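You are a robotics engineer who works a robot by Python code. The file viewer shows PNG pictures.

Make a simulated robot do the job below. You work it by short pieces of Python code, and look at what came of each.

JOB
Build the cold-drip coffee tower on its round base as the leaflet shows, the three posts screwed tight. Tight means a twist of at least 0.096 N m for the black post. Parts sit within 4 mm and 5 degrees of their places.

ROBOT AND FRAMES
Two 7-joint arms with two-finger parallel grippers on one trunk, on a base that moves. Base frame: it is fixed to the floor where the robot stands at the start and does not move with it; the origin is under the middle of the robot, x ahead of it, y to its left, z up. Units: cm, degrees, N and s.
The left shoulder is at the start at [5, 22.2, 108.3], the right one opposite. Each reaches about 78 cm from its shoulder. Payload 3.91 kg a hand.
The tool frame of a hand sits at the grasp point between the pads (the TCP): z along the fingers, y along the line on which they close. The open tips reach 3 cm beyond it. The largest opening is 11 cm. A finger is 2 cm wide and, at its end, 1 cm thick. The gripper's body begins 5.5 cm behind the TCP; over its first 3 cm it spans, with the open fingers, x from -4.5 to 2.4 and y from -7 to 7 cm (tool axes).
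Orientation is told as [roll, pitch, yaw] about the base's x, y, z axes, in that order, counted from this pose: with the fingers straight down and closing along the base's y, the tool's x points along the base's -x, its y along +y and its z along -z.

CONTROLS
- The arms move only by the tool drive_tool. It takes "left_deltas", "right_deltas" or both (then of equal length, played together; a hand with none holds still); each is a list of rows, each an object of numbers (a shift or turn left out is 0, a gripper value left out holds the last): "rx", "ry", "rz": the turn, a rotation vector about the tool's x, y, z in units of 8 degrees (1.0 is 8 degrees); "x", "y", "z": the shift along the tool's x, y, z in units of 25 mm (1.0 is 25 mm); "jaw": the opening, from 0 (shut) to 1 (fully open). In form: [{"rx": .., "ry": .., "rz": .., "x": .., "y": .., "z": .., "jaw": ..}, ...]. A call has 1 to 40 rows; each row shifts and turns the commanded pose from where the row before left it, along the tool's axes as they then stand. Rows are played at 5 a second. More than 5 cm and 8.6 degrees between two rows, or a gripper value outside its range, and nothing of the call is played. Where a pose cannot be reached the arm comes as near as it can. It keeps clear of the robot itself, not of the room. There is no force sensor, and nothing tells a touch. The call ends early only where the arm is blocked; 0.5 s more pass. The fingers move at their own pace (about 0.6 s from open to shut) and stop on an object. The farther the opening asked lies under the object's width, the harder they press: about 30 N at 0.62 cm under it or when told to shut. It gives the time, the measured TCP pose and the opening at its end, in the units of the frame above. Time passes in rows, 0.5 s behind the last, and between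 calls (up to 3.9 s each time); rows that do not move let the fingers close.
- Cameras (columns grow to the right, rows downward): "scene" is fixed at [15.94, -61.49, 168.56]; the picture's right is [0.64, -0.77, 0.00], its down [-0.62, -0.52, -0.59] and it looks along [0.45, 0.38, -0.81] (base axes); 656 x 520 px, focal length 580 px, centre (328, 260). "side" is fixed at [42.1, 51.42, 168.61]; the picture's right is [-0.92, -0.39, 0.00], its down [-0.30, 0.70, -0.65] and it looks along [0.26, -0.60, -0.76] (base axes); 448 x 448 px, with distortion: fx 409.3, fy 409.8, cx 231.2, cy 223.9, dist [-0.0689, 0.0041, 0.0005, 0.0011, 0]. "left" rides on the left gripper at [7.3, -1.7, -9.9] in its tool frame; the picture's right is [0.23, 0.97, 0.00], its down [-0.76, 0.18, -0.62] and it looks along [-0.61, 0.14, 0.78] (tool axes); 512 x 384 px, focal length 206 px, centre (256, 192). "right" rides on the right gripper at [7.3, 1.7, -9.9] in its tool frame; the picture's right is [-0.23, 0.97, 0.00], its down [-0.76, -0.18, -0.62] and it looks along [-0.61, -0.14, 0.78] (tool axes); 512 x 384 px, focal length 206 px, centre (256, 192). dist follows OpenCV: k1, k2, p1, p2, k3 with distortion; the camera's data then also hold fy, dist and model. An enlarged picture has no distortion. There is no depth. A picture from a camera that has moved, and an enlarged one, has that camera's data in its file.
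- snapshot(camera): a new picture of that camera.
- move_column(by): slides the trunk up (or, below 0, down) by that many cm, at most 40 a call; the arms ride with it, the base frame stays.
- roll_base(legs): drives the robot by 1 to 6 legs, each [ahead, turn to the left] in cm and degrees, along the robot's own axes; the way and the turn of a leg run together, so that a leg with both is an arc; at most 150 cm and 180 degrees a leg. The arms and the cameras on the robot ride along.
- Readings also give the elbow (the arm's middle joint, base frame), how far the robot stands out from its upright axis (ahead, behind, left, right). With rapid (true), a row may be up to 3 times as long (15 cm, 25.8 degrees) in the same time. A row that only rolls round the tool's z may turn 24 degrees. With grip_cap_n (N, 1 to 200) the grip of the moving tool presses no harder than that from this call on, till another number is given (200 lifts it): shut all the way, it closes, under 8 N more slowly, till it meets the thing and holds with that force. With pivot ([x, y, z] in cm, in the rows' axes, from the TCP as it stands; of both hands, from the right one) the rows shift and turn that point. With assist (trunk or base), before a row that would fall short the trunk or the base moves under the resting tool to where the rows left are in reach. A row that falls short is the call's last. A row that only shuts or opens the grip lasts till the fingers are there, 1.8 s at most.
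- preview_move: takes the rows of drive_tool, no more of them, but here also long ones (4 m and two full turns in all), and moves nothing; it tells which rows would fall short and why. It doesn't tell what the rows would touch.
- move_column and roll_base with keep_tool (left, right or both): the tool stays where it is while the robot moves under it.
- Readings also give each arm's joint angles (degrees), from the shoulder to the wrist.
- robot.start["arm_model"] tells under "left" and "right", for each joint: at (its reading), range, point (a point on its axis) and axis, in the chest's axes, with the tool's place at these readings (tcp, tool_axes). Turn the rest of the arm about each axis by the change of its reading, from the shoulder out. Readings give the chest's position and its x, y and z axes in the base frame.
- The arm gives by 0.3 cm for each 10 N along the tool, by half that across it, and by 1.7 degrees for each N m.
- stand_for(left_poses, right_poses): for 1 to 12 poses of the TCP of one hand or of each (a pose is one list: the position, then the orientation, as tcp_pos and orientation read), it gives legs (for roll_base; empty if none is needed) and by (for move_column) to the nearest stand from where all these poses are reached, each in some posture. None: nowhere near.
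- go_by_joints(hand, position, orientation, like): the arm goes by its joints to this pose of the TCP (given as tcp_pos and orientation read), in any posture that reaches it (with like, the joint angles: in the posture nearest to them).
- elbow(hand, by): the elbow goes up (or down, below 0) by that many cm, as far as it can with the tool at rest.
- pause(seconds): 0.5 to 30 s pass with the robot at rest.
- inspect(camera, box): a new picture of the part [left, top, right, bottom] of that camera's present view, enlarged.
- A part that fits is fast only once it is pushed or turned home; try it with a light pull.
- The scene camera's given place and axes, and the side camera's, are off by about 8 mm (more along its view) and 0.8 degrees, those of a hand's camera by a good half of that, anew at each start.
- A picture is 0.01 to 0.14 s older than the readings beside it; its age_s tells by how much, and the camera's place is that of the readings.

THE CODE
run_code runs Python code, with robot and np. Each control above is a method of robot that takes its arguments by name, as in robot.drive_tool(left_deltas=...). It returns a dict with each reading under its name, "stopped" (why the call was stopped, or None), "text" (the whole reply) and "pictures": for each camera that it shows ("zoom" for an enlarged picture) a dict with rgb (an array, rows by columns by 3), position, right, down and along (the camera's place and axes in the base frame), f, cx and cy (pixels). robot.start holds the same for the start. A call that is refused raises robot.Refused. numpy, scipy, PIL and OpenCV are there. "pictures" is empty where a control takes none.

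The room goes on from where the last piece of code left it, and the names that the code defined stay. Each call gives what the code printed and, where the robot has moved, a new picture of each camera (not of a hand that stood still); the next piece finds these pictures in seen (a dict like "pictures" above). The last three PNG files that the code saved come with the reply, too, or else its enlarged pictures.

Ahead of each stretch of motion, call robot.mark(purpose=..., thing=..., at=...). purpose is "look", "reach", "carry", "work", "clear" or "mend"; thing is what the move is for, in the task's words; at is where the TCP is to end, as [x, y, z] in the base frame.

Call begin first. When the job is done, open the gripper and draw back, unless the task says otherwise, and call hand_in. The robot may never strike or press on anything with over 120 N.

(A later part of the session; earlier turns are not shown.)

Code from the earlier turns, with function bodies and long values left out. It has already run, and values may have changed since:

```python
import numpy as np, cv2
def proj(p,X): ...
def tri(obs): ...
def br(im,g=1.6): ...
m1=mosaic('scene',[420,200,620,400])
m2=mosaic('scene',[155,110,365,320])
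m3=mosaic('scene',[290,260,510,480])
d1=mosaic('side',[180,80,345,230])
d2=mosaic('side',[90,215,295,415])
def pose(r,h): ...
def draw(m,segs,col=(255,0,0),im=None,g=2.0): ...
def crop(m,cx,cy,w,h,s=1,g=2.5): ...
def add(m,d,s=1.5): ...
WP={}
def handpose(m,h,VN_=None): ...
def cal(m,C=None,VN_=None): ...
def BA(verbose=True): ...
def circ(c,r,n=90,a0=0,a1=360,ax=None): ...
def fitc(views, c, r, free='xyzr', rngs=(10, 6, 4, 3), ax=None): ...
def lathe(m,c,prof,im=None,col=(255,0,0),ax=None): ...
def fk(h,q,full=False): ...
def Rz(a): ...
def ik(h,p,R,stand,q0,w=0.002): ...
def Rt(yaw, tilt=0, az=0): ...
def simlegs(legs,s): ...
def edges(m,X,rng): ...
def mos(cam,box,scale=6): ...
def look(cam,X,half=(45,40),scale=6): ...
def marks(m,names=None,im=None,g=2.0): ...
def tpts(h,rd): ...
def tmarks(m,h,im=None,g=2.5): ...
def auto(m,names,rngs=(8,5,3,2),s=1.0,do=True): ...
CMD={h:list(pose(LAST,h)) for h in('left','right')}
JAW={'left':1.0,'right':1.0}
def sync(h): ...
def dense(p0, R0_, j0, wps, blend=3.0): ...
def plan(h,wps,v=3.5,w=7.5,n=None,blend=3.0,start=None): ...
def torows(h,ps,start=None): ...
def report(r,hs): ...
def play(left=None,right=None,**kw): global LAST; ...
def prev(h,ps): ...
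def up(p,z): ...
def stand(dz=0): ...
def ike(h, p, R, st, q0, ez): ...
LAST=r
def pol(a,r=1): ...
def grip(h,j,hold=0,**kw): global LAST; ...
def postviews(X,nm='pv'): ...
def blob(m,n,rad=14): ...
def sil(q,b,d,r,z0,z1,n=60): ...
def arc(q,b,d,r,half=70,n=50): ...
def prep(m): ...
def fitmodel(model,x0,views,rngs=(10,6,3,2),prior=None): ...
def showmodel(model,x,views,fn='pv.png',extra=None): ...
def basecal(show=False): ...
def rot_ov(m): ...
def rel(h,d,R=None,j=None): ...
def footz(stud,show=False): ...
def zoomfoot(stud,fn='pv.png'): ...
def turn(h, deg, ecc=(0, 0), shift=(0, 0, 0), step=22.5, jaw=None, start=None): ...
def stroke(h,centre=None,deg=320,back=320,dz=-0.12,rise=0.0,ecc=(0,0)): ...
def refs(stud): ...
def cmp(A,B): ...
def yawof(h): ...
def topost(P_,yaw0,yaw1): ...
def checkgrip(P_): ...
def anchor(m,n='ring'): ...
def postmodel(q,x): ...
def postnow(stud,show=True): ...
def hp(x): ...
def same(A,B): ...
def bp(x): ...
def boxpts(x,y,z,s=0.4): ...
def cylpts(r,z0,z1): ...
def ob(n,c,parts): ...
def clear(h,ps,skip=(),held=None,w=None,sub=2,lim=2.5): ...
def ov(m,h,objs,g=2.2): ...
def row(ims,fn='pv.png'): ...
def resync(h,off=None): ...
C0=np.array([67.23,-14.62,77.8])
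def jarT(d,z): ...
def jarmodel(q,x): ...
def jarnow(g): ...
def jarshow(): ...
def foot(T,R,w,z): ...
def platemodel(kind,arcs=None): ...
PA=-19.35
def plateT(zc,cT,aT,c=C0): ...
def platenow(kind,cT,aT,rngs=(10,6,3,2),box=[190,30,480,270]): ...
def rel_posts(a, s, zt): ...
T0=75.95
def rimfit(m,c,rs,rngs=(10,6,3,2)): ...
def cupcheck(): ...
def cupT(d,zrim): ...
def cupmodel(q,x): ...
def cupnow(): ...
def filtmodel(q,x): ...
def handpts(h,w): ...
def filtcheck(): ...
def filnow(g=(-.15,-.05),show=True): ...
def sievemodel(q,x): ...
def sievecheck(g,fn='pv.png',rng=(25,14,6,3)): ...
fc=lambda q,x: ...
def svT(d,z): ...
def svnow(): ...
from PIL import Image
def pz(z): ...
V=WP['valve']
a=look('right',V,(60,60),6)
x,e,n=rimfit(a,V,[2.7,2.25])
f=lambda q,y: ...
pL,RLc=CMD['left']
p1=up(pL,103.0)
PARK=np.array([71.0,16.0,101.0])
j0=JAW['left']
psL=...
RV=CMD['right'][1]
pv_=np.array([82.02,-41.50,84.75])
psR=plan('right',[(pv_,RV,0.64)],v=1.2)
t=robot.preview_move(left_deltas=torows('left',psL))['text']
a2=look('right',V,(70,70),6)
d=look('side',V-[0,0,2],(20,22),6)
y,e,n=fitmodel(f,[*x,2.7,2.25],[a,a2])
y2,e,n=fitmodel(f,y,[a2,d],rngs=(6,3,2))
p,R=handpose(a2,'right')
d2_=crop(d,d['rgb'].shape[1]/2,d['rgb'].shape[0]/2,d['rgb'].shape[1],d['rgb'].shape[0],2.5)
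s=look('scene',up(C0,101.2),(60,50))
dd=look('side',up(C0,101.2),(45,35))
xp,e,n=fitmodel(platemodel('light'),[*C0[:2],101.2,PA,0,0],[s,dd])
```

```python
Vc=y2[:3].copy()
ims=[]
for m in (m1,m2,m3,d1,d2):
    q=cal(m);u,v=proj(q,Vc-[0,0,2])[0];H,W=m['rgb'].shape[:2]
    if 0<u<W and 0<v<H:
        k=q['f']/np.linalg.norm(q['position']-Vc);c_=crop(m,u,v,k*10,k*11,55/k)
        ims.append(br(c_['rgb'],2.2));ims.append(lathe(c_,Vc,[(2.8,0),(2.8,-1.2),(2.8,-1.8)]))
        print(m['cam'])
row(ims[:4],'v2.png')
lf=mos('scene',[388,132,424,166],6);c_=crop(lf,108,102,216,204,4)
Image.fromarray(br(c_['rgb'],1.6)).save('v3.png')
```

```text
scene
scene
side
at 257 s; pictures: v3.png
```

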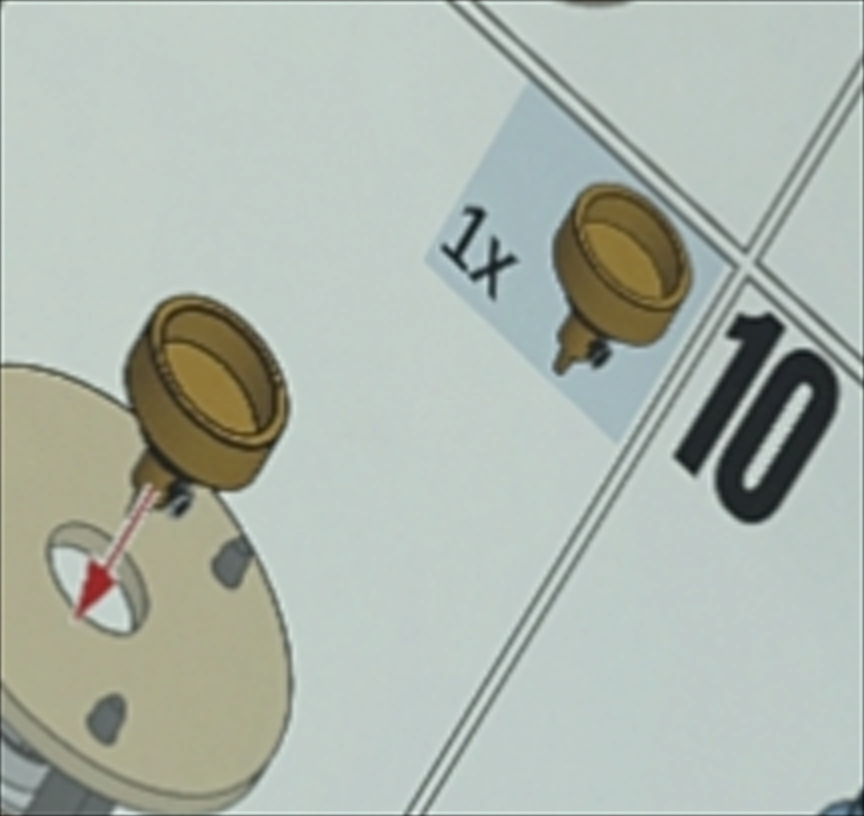

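```python
print([i.shape for i in ims])
def row(ims,fn='pv.png',mx=1900):
    H=max(i.shape[0] for i in ims);A=np.hstack([np.pad(i,((0,H-i.shape[0]),(0,0),(0,0))) for i in ims])
    if A.shape[1]>mx: A=cv2.resize(A,None,fx=mx/A.shape[1],fy=mx/A.shape[1],interpolation=cv2.INTER_AREA)
    Image.fromarray(A).save(fn)
row(ims[:2]+ims[4:6],'v2.png')
```

```text
[(605, 550, 3), (605, 550, 3), (605, 550, 3), (605, 550, 3), (605, 550, 3), (605, 550, 3)]
at 257 s; pictures: v2.png
```

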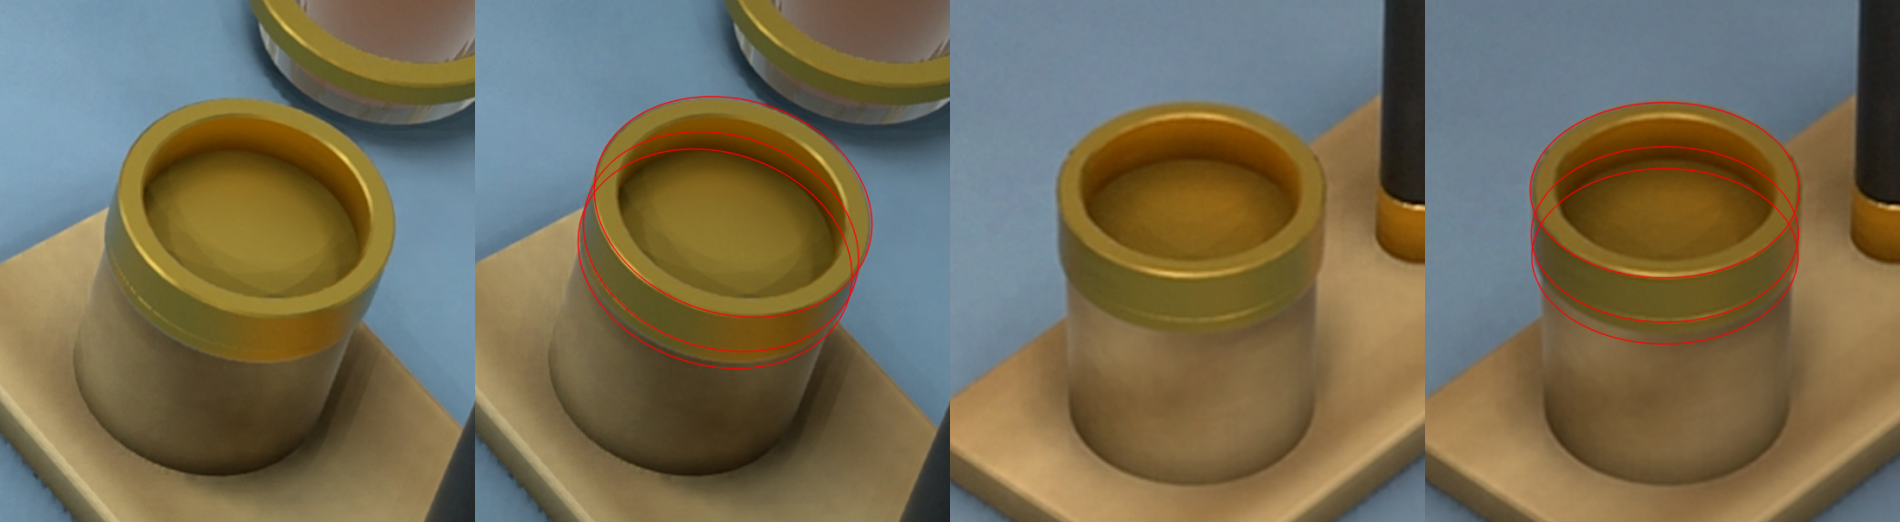

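```python
pv_=CMD['right'][0]+np.array([0,0,0.27])
robot.mark(purpose='reach',thing='brass valve',at=[float(v) for v in pv_])
play(right=[(pv_,RV,0.58)])
r=grip('right',0.0,hold=1,grip_cap_n=18)
a3=look('right',Vc,(70,70),6)
fv=lambda q,y:[circ(y[:3],2.8,120,ax=[y[3],y[4],1]),circ(y[:3],2.3,120,ax=[y[3],y[4],1])]
x,e,n=fitmodel(fv,[*Vc,0,0],[a3]);p,R=handpose(a3,'right');vT=R.T@(x[:3]-p);print(x.round(3),e,vT.round(2))
assert 5.2<r['right_width']<5.8
robot.mark(purpose='carry',thing='brass valve',at=[float(v) for v in up(pv_,92.5)])
play(right=plan('right',[(up(pv_,92.5),RV,0.0)],v=2.0))
p,R=pose(LAST,'right');Vn=p+R@vT
a4=look('right',Vn,(70,70),6);d=look('side',Vn-[0,0,3],(20,22),6);s=look('scene',Vn-[0,0,3],(30,30),6)
x,e,n=fitmodel(fv,[*Vn,0,0],[a4]);print(x.round(3),e,(R.T@(x[:3]-p)).round(2))
z2=lambda m,k:crop(m,m['rgb'].shape[1]/2,m['rgb'].shape[0]/2,m['rgb'].shape[1],m['rgb'].shape[0],k)
row([br(a4['rgb'],2.2),br(z2(d,2.5)['rgb'],2.2),br(z2(s,1.5)['rgb'],2.2)],'v4.png')
```

```text
right t 257.7 pos [ 81.94 -41.65  84.91] ori [0.0, 0.4, -80.3] w 6.37 err [-0.08 -0.15 -0.11] [ 0.39  0.07 -0.3 ] 
  q [72.3, 36.8, -87.0, 61.1, -98.5, 76.4, -78.1] elbow [55.45, -50.67, 110.86] chest z 118.45
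right t 258.9 pos [ 81.95 -41.65  84.93] ori [0.0, 0.4, -80.3] w 5.51 err [-0.07 -0.15 -0.09] [ 0.39  0.07 -0.3 ] 
  q [72.3, 36.8, -86.9, 61.1, -98.5, 76.4, -78.1] elbow [55.45, -50.67, 110.86] chest z 118.45
[ 8.1977e+01 -4.1657e+01  8.3059e+01  1.7000e-02 -3.0000e-03] 0.43 [-0.02  0.03  1.87]
right t 260.6 pos [ 81.8  -41.69  92.3 ] ori [0.0, 0.4, -80.4] w 5.51 err [-0.22 -0.19 -0.2 ] [ 0.39  0.07 -0.4 ] 
  q [79.2, 40.5, -85.0, 68.2, -96.6, 84.9, -75.3] elbow [54.74, -52.28, 114.13] chest z 118.45
[ 8.1802e+01 -4.1754e+01  9.0366e+01  1.0000e-03 -2.0000e-03] 0.3 [-0.08 -0.01  1.93]
at 261 s; pictures: scene, right, side, v4.png
```

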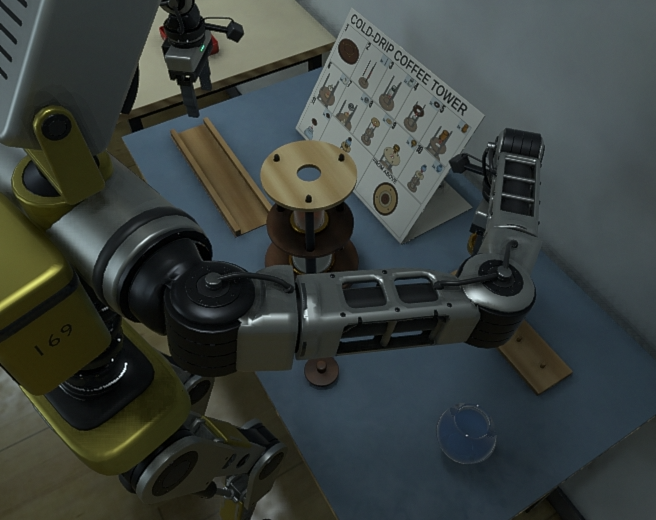

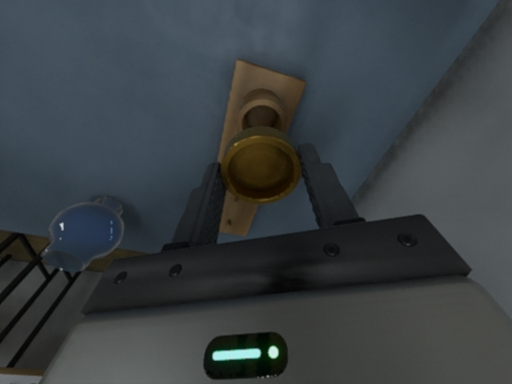

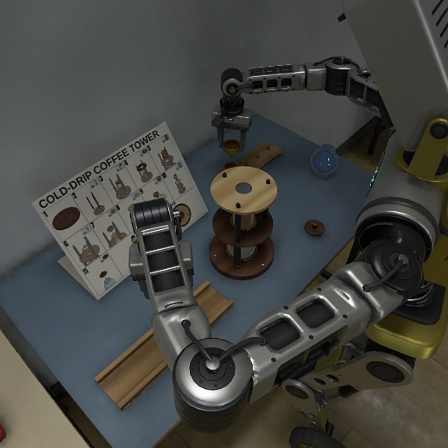

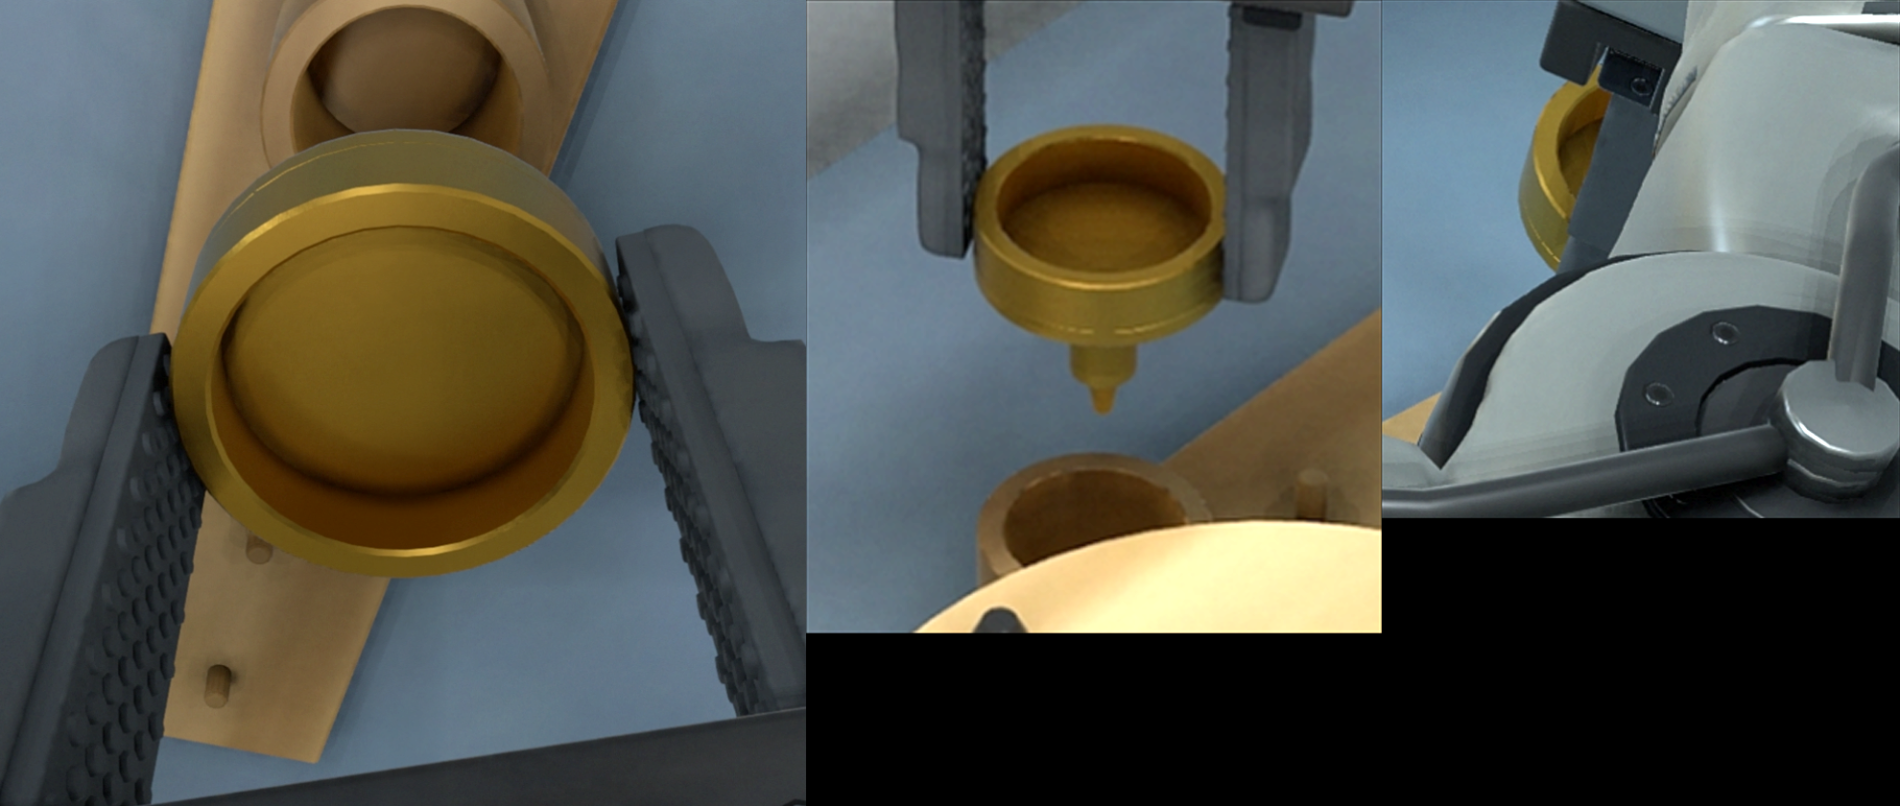

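```python
vT=np.array([-0.06,0.0,1.91])
dz=z2(d,2.5);q=cal(dz)
xx,e,n=fitmodel(lambda q,y:[circ(y,2.8,120),circ(y,2.3,120)],Vn,[d],prior=np.array([1,1,.01]));print(xx,Vn)
for h in np.arange(4,7.1,0.5): print(h,proj(q,xx-[0,0,h])[0].round(0))
row([lathe(dz,xx,[(2.8,0),(2.8,-1.5),(0.72,-4.7),(0.15,-5.9)],im=br(dz['rgb'],2.2).copy())],'v5.png')
CP=np.array([67.18,-14.63,101.2])
R2=Rt(-122)
pHv=up(CP,108.6)-R2@vT
psR=plan('right',[(np.array([80.5,-39.0,114.0]),Rt(-100),0.0,9.0),(up(pHv,114.0),R2,0.0,3.0),(pHv,R2,0.0)],v=3.5)
heldv=np.vstack([circ(vT+[0,0,h],r_,30) for r_,h in((2.8,0),(2.8,1.5),(1.9,2.3),(1.6,4.3),(0.3,6.0))])
print(len(psR));clear('right',psR,skip=('valve',),held=heldv,w=5.5,lim=5);prev('right',psR)
```

```text
[ 81.8756607  -41.70237573  90.42858464] [ 81.82725962 -41.69657338  90.42945096]
4.0 [310. 368.]
4.5 [310. 387.]
5.0 [310. 406.]
5.5 [310. 424.]
6.0 [310. 443.]
6.5 [310. 461.]
7.0 [310. 479.]
17
clearances [(('light', 'held'), (1.4, 16)), (('postC', 'held'), (4.55, 16)), (('postA', 'held'), (4.64, 16)), (('postB', 'held'), (4.67, 16))]
every row is in reach
at 261 s; pictures: scene, side, v5.png
```

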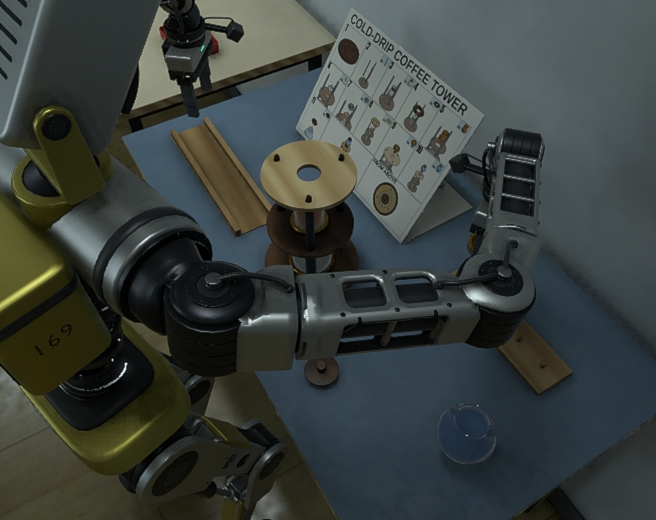

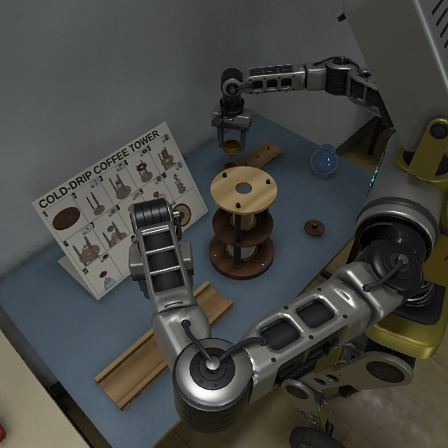

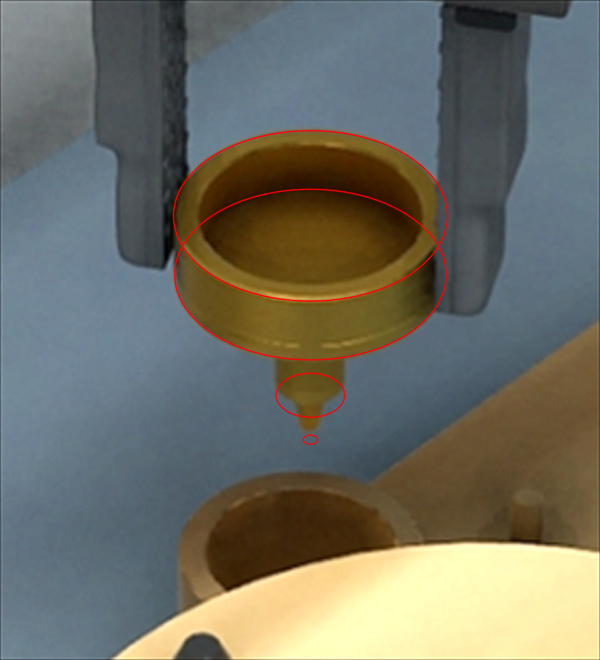

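```python
pHv=up(CP,108.0)-R2@vT
psR=plan('right',[(np.array([80.5,-39.0,114.0]),Rt(-100),0.0,9.0),(up(pHv,113.5),R2,0.0,3.0),(pHv,R2,0.0)],v=3.5)
robot.mark(purpose='carry',thing='brass valve',at=[float(v) for v in pHv])
play(right=psR)
def valvenow(fn='v6.png'):
    p,R=pose(LAST,'right');Vn=p+R@vT
    a=mos('right',[110,10,410,260],5);d=look('side',Vn-[0,0,4],(42,42),6);s=look('scene',Vn-[0,0,4],(58,58),6)
    x,e,n=fitmodel(fv,[*Vn,0,0],[a]);print('hand: valve',x.round(3),e,'tool',(R.T@(x[:3]-p)).round(2))
    xp,e,n=fitmodel(platemodel('light'),[*CP,PA,0,0],[a],prior=np.array([1,1,.3,2,.05,.05]));print('hand: plate',xp.round(2),e,'rel',(x[:2]-xp[:2]).round(2),round(x[2]-xp[2],2))
    out=[draw(cal(a),fv(None,x)+platemodel('light')(None,xp),g=2.2)]
    for m in (d,s):
        try:
            y,e,n=fitmodel(fv,x,[m],prior=np.array([1,1,.01,.001,.001]),rngs=(6,3,2));yp,e2,n=fitmodel(platemodel('light'),[*CP,PA,0,0],[m],prior=np.array([1,1,.01,2,.01,.01]),rngs=(6,3,2))
            print(m['cam'],y[:3].round(2),e,yp[:3].round(2),e2,'rel',(y[:2]-yp[:2]).round(2))
        except Exception as ex: print(ex)
        out.append(br(m['rgb'],2.2))
    row([cv2.resize(out[0],None,fx=.55,fy=.55,interpolation=cv2.INTER_AREA)]+out[1:],fn);return x,xp,a,d,s
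x,xp,a,d,s=valvenow()
```

```text
right t 264.3 pos [ 67.37 -14.68 109.63] ori [0.0, 0.0, -122.2] w 5.51 err [ 0.16 -0.1  -0.28] [ 0.   0.  -0.2] 
  q [104.1, 19.5, -86.6, 100.2, -75.4, 95.5, 20.7] elbow [59.74, -42.32, 125.52] chest z 118.38
hand: valve [ 6.73320e+01 -1.47290e+01  1.07712e+02  1.00000e-03  4.00000e-03] 0.21 tool [-0.06 -0.01  1.92]
hand: plate [ 6.7160e+01 -1.4700e+01  1.0109e+02 -1.9540e+01  2.0000e-02 -0.0000e+00] 0.33 rel [ 0.17 -0.03] 6.63
side [ 67.35 -14.79 107.71] 0.34 [ 67.14 -14.64 101.2 ] 0.16 rel [ 0.21 -0.16]
scene [ 67.45 -14.55 107.71] 0.18 [ 67.15 -14.64 101.2 ] 0.21 rel [0.3  0.09]
at 264 s; pictures: scene, right, side, v6.png
```

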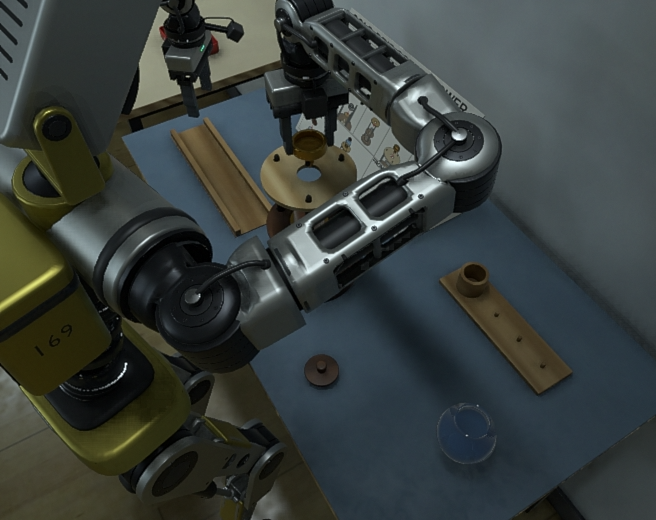

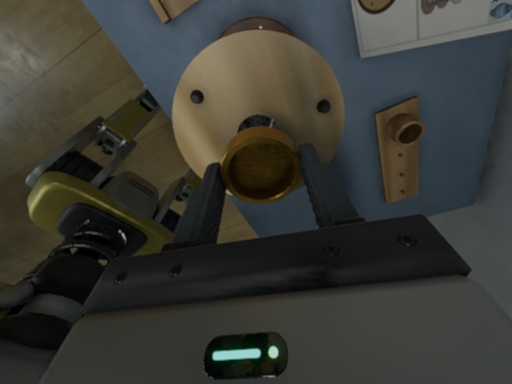

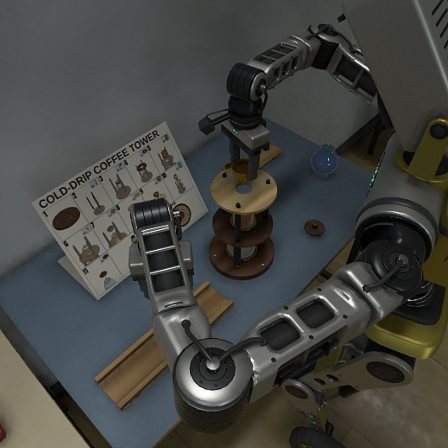

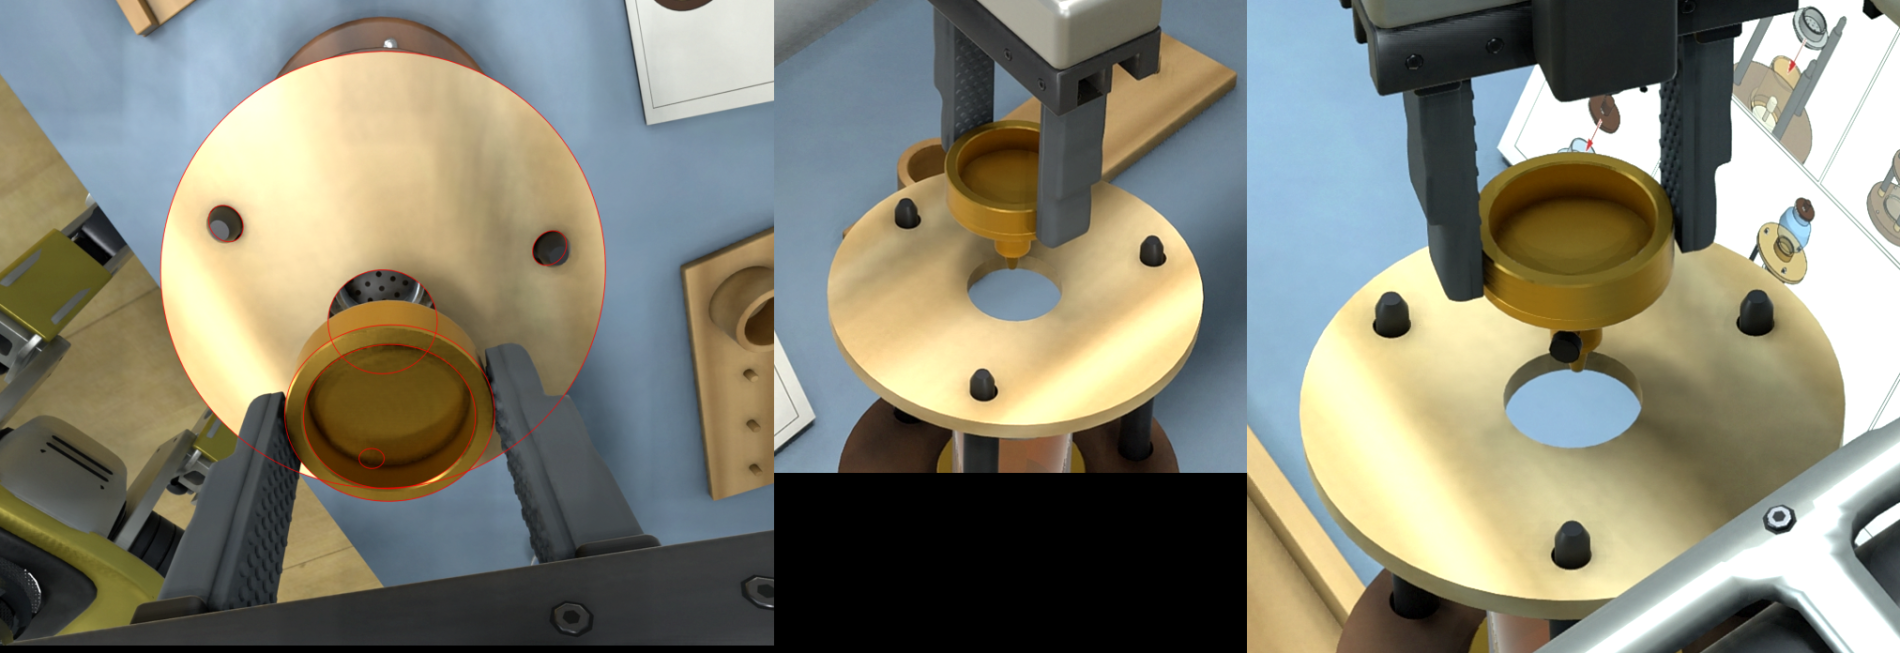

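```python
Vs=np.array([67.40,-14.62,107.8])
q=cal(s);u,v=proj(q,Vs-[0,0,4])[0]
k=crop(s,u,v,130,130,6);qk=cal(k)
xs_,e,n=fitmodel(lambda q,y:[circ(y,2.8,120),circ(y,2.3,120)],Vs,[s],prior=np.array([1,1,.01]));print(xs_)
im=br(k['rgb'],2.6).copy()
im2=draw(qk,[circ(xs_-[0,0,4.3],0.72),np.array([xs_,xs_-[0,0,5.55]])]+[circ(xs_-[0,0,3.6]+pol(207,r_),0.45,ax=pol(207)) for r_ in(1.0,1.5)],im=im.copy())
row([im,im2],'k1.png')
```

```text
[ 67.68731638 -14.33513935 107.42624824]
at 264 s; pictures: k1.png
```

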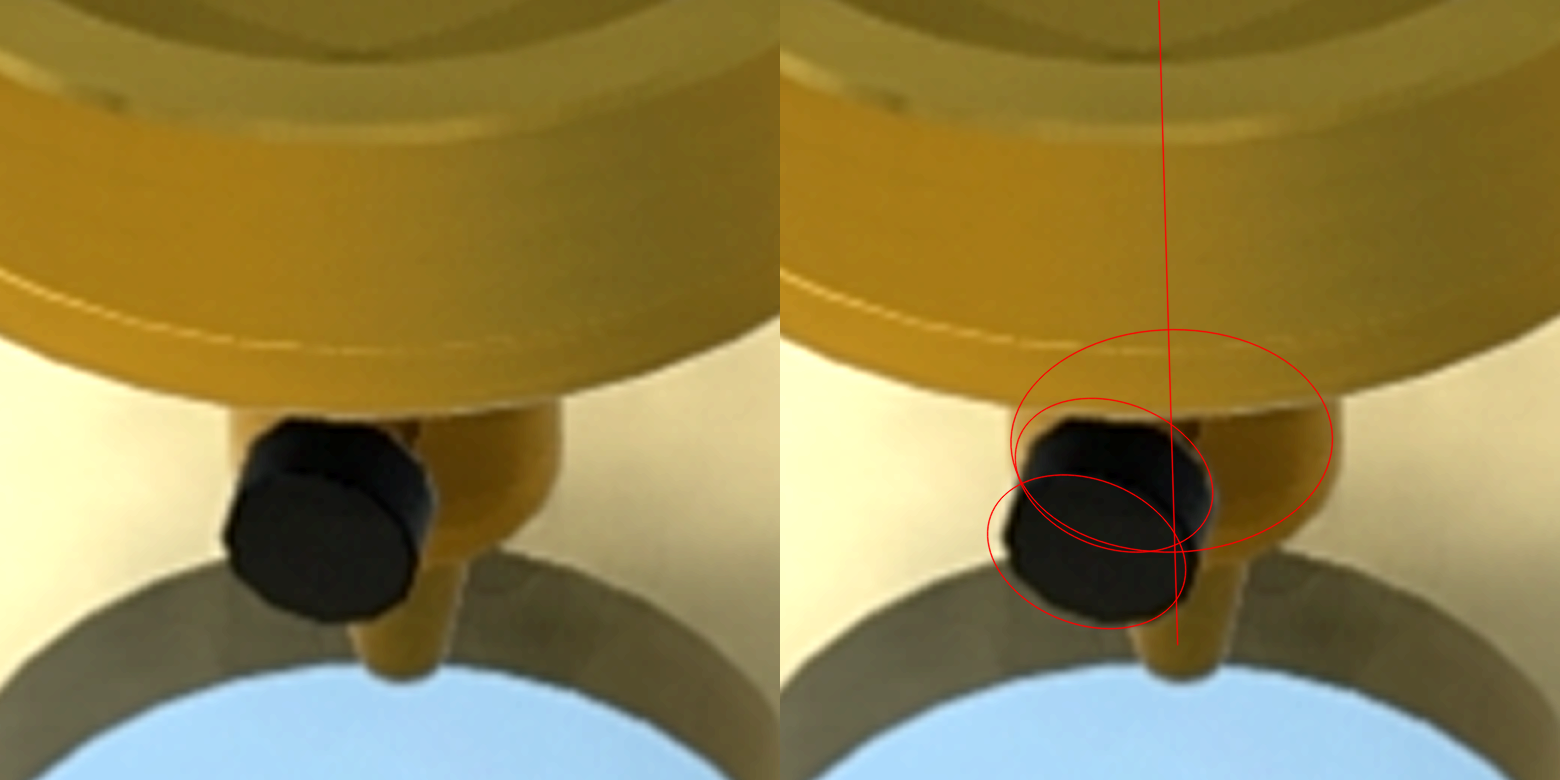

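```python
R3=Rt(-80.5)
cv_=CMD['right'][0]+CMD['right'][1]@vT+np.array([-0.2,0.03,0])
def vz(z): return up(cv_,z)-R3@vT
psR=plan('right',[(vz(106.2),R3,0.0,1.0),(vz(104.5),R3,0.0)],v=0.9,w=8)
print(len(psR));clear('right',psR,skip=('valve','light'),w=5.5,lim=4)
robot.mark(purpose='carry',thing='brass valve',at=[float(v) for v in vz(102.7)])
play(right=psR)
x,xp,a,d,s=valvenow()
```

```text
10
clearances [(('postC', 'finger'), (2.46, 9)), (('postB', 'finger'), (2.65, 9))]
right t 266.6 pos [ 67.09 -14.59 106.32] ori [0.0, 0.0, -81.0] w 5.51 err [ 0.12 -0.05 -0.09] [ 0.   0.  -0.5] 
  q [98.2, 19.8, -86.1, 102.6, -81.1, 94.9, -18.8] elbow [60.37, -42.58, 122.32] chest z 118.38
hand: valve [ 6.70930e+01 -1.46580e+01  1.04391e+02 -1.00000e-03  4.00000e-03] 0.25 tool [-0.07 -0.01  1.93]
hand: plate [ 6.7100e+01 -1.4700e+01  1.0121e+02 -1.9300e+01  1.0000e-02 -3.0000e-02] 0.27 rel [-0.    0.04] 3.18
side [ 67.15 -14.61 104.39] 0.27 [ 67.14 -14.63 101.2 ] 0.15 rel [0.01 0.02]
scene [ 67.17 -14.55 104.39] 0.21 [ 67.15 -14.64 101.2 ] 0.17 rel [0.02 0.1 ]
at 267 s; pictures: scene, right, side, v6.png
```

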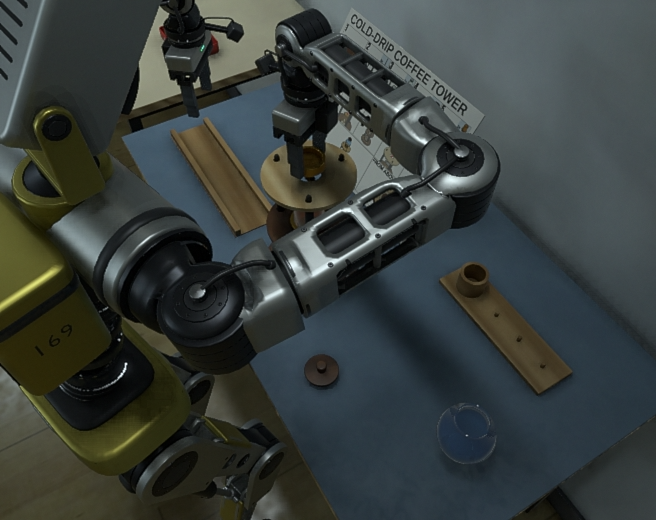

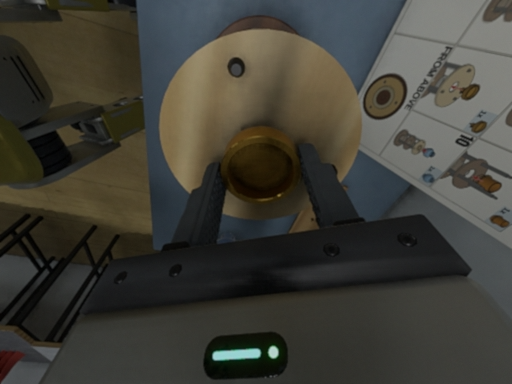

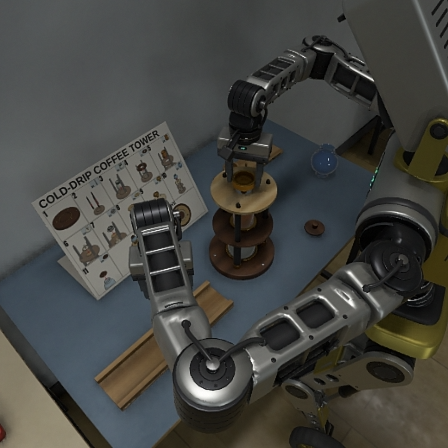

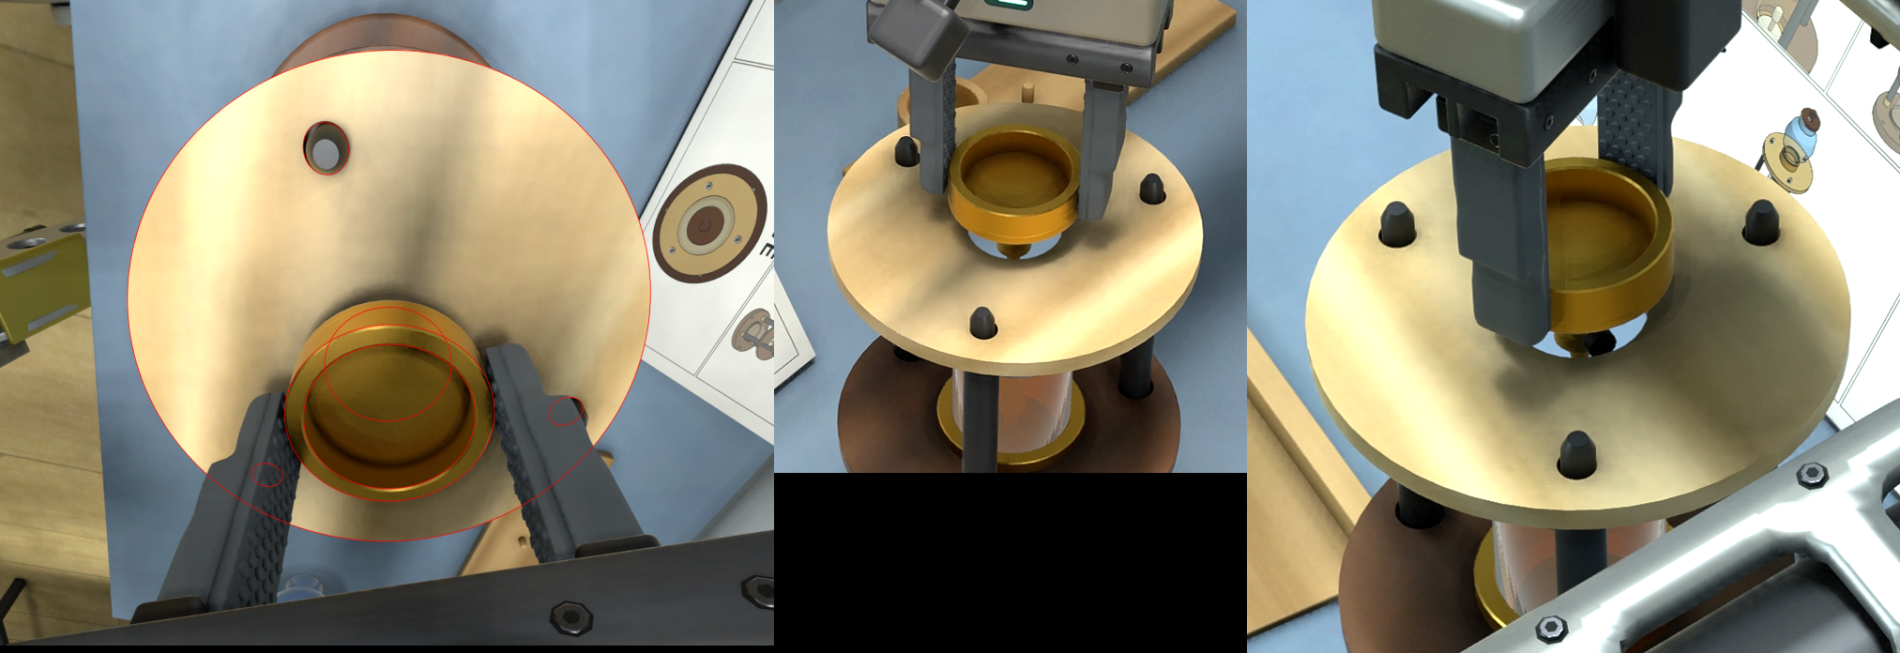

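```python
cv_=cv_+np.array([0.02,-0.03,0])
play(right=[(vz(z),R3,0.0) for z in (104.1,103.6,103.15,102.85,102.65,102.55)])
x,xp,a,d,s=valvenow()
```

```text
right t 268.1 pos [ 67.1  -14.62 104.59] ori [0.0, 0.1, -81.0] w 5.51 err [ 0.11 -0.05  0.13] [ 0.1   0.02 -0.5 ] 
  q [96.5, 20.0, -87.3, 103.2, -82.9, 93.4, -18.6] elbow [60.39, -42.44, 121.79] chest z 118.39
hand: valve [ 6.71020e+01 -1.46920e+01  1.02657e+02 -5.00000e-03 -1.00000e-03] 0.27 tool [-0.07 -0.01  1.93]
hand: plate [ 6.7100e+01 -1.4660e+01  1.0115e+02 -1.9550e+01  0.0000e+00 -3.0000e-02] 0.4 rel [ 0.   -0.03] 1.51
side [ 67.28 -14.99 102.39] 0.24 [ 67.13 -14.62 101.2 ] 0.18 rel [ 0.15 -0.37]
scene [ 67.22 -14.58 102.66] 0.23 [ 67.15 -14.63 101.2 ] 0.18 rel [0.07 0.05]
at 268 s; pictures: scene, right, side, v6.png
```

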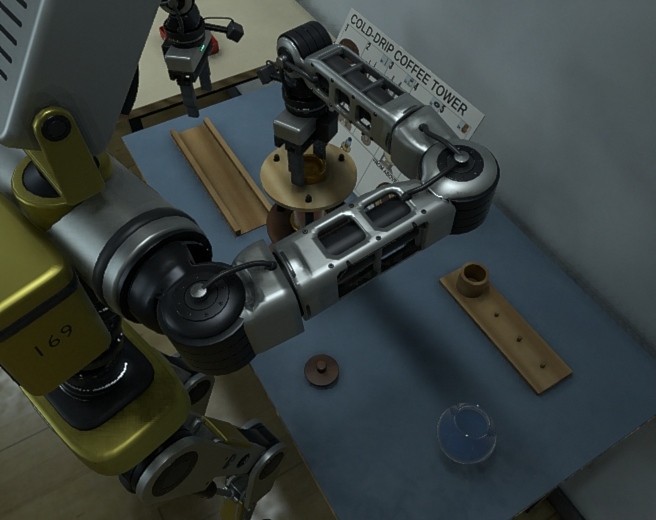

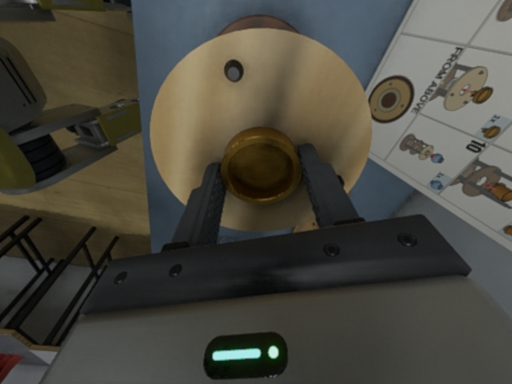

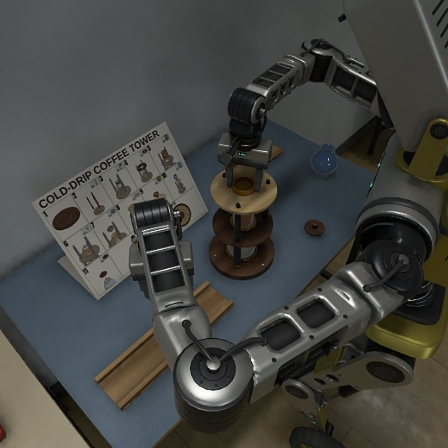

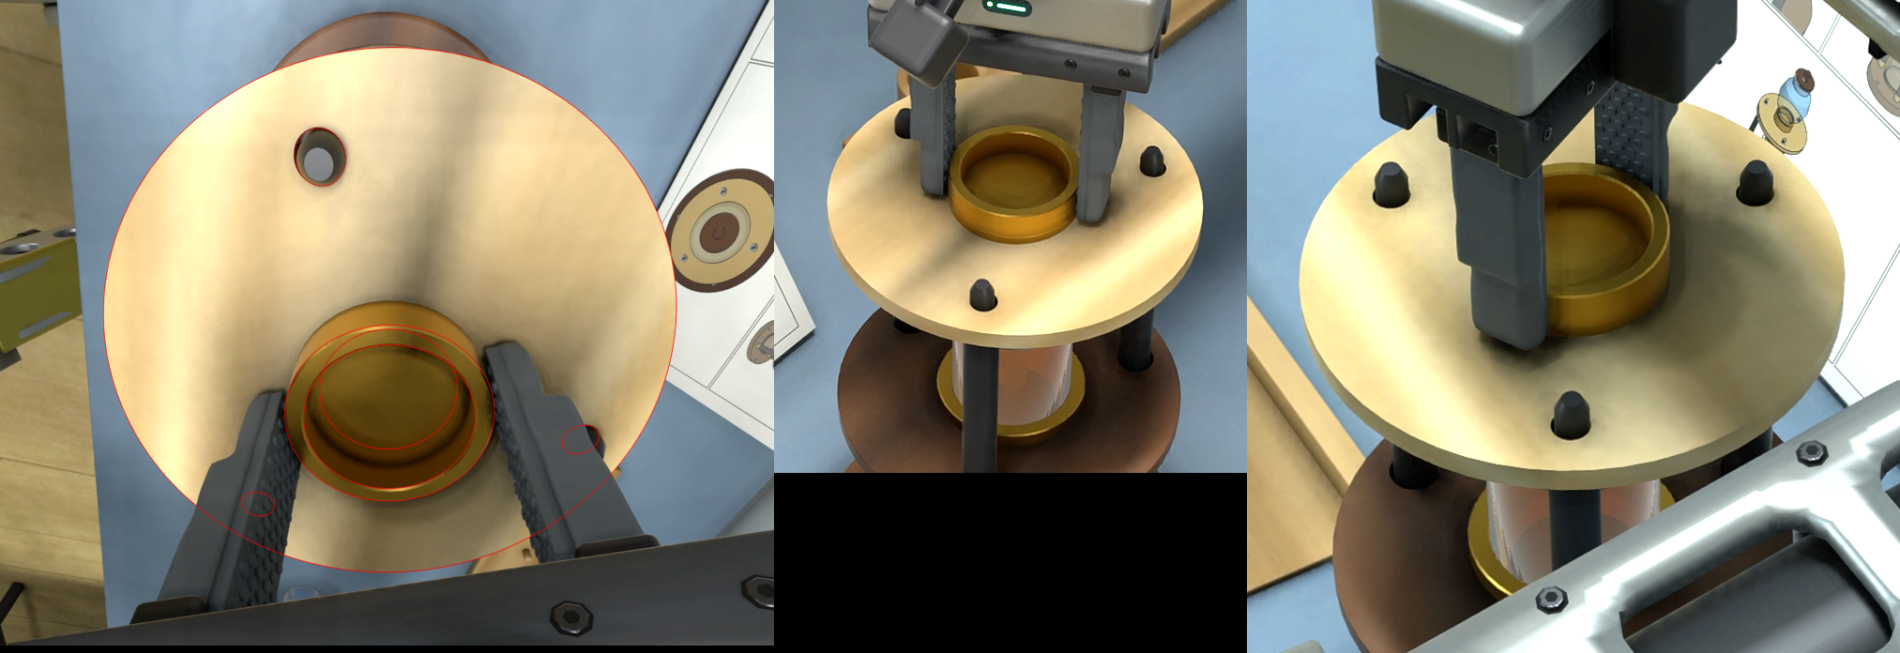

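```python
G=WP['globe']
gs=look('scene',G-[0,0,4.5],(42,42),6);gd=look('side',G-[0,0,4.5],(24,24),6)
gs2=z2(gs,1.8);gd2=z2(gd,3.1)
row([br(gs2['rgb'],2.6),br(gd2['rgb'],2.6)],'g1.png')
Lk=WP['lidk']
ls=look('scene',Lk-[0,0,1],(24,24),6);ld=look('side',Lk-[0,0,1],(15,15),6)
ls2=z2(ls,2.5);ld2=z2(ld,4)
row([br(ls2['rgb'],2.6),br(ld2['rgb'],2.6)],'g2.png')
```

```text
at 268 s; pictures: g1.png, g2.png
```

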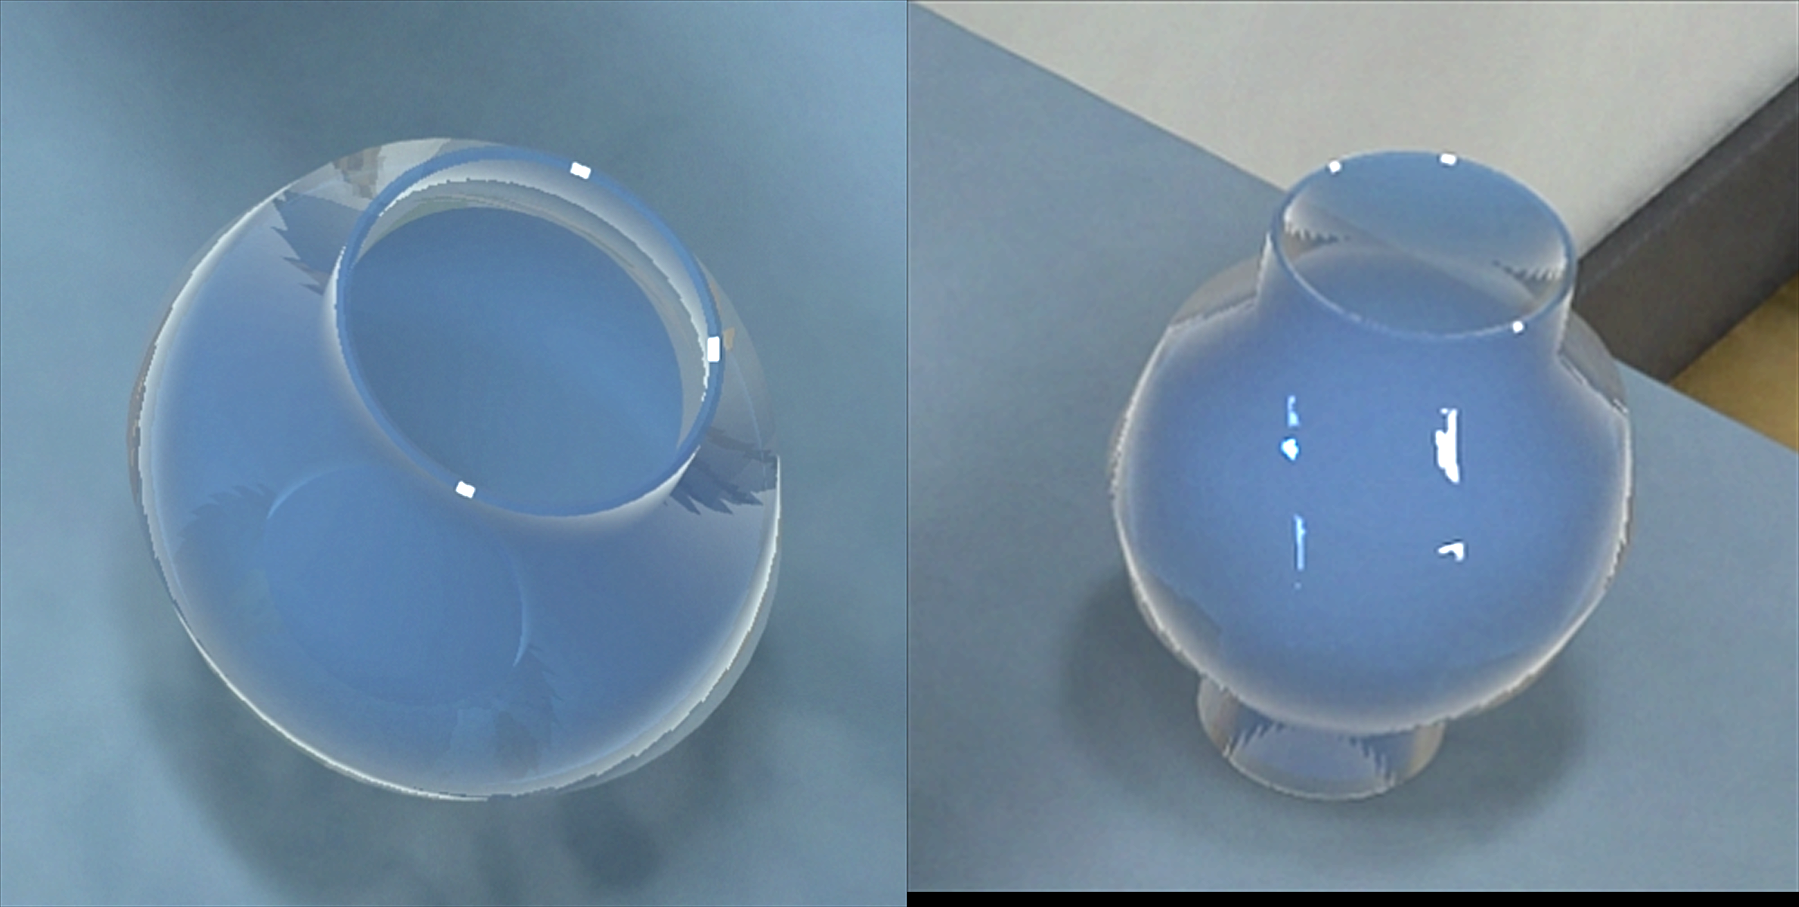

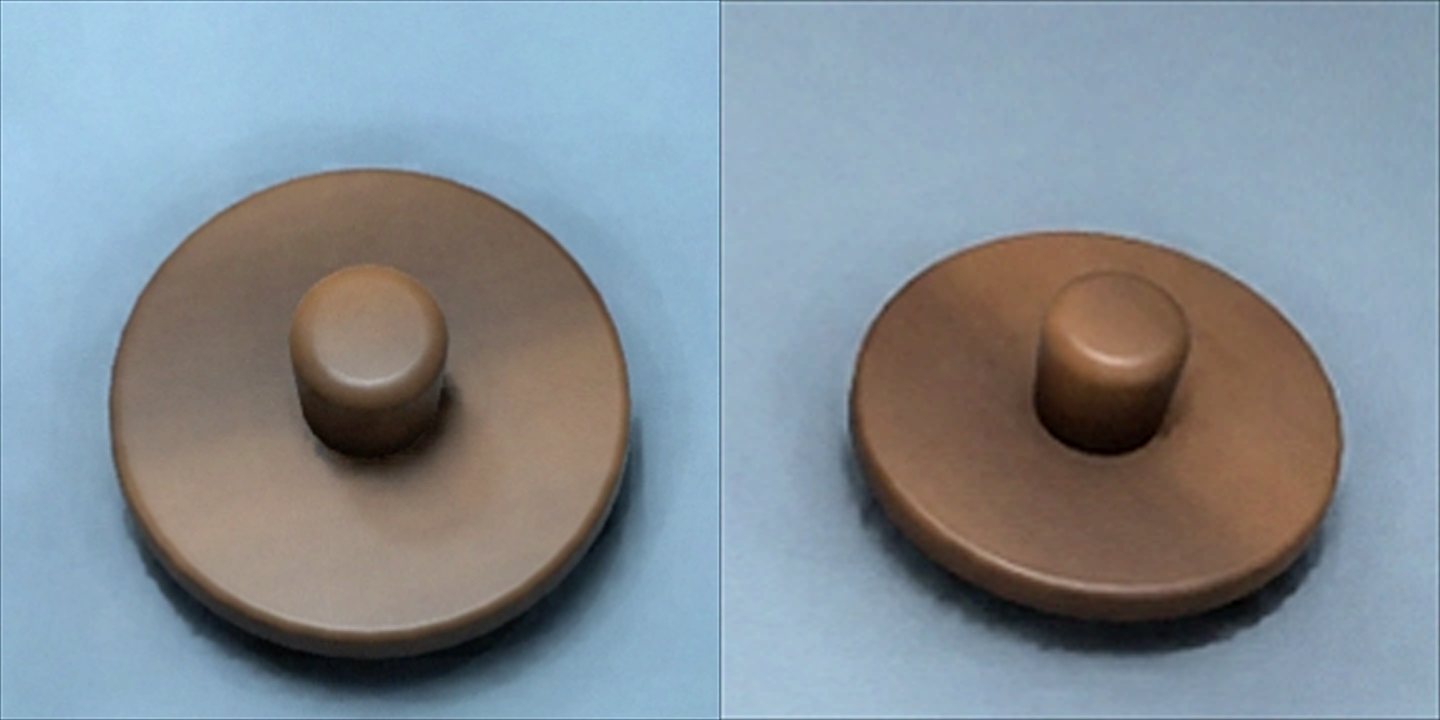

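```python
qs,qd=cal(gs2),cal(gd2)
Xr,er=tri([(qs,527,331),(qd,1423-907,246)]);print('rim',Xr.round(2),er)
fr=lambda q,y:[circ(y[:3],y[3],120)]
y,e,n=fitmodel(fr,[*Xr,2.62],[gs,gd],rngs=(4,3,2));print(y.round(2),e)
Gr=y[:3].copy()
prof=[(2.62,0),(2.62,-1.2),(4.0,-3.0),(4.6,-4.6),(4.6,-5.4),(4.0,-7.2),(2.2,-9.0),(2.2,T0-Gr[2])]
row([lathe(gs2,Gr,prof,im=br(gs2['rgb'],2.6).copy()),lathe(gd2,Gr,prof,im=br(gd2['rgb'],2.6).copy())],'g1.png')
qs,qd=cal(ls2),cal(ld2)
Xk,er=tri([(qs,368,325),(qd,1114-720,317)]);print('knob',Xk.round(2),er)
Xd,er=tri([(qs,369,402),(qd,1095-720,410)]);print('disc',Xd.round(2),er)
y,e,n=fitmodel(fr,[*Xd,2.9],[ls,ld],rngs=(4,3,2));print(y.round(2),e,T0)
Ld=y[:3].copy()
prof=[(y[3],0),(y[3],-0.6),(0.85,0),(0.85,Xk[2]-Ld[2])]
row([lathe(ls2,Ld,prof,im=br(ls2['rgb'],2.6).copy()),lathe(ld2,Ld,prof,im=br(ld2['rgb'],2.6).copy())],'g2.png')
```

```text
rim [ 54.92 -56.43  86.62] [0.03, 0.03]
[ 54.93 -56.42  86.65   2.59] 0.35
knob [ 50.69 -31.11  78.82] [0.01, 0.01]
disc [ 50.65 -31.16  77.05] [0.03, 0.03]
[ 50.64 -31.12  77.12   2.95] 0.38 75.95
at 268 s; pictures: g1.png, g2.png
```

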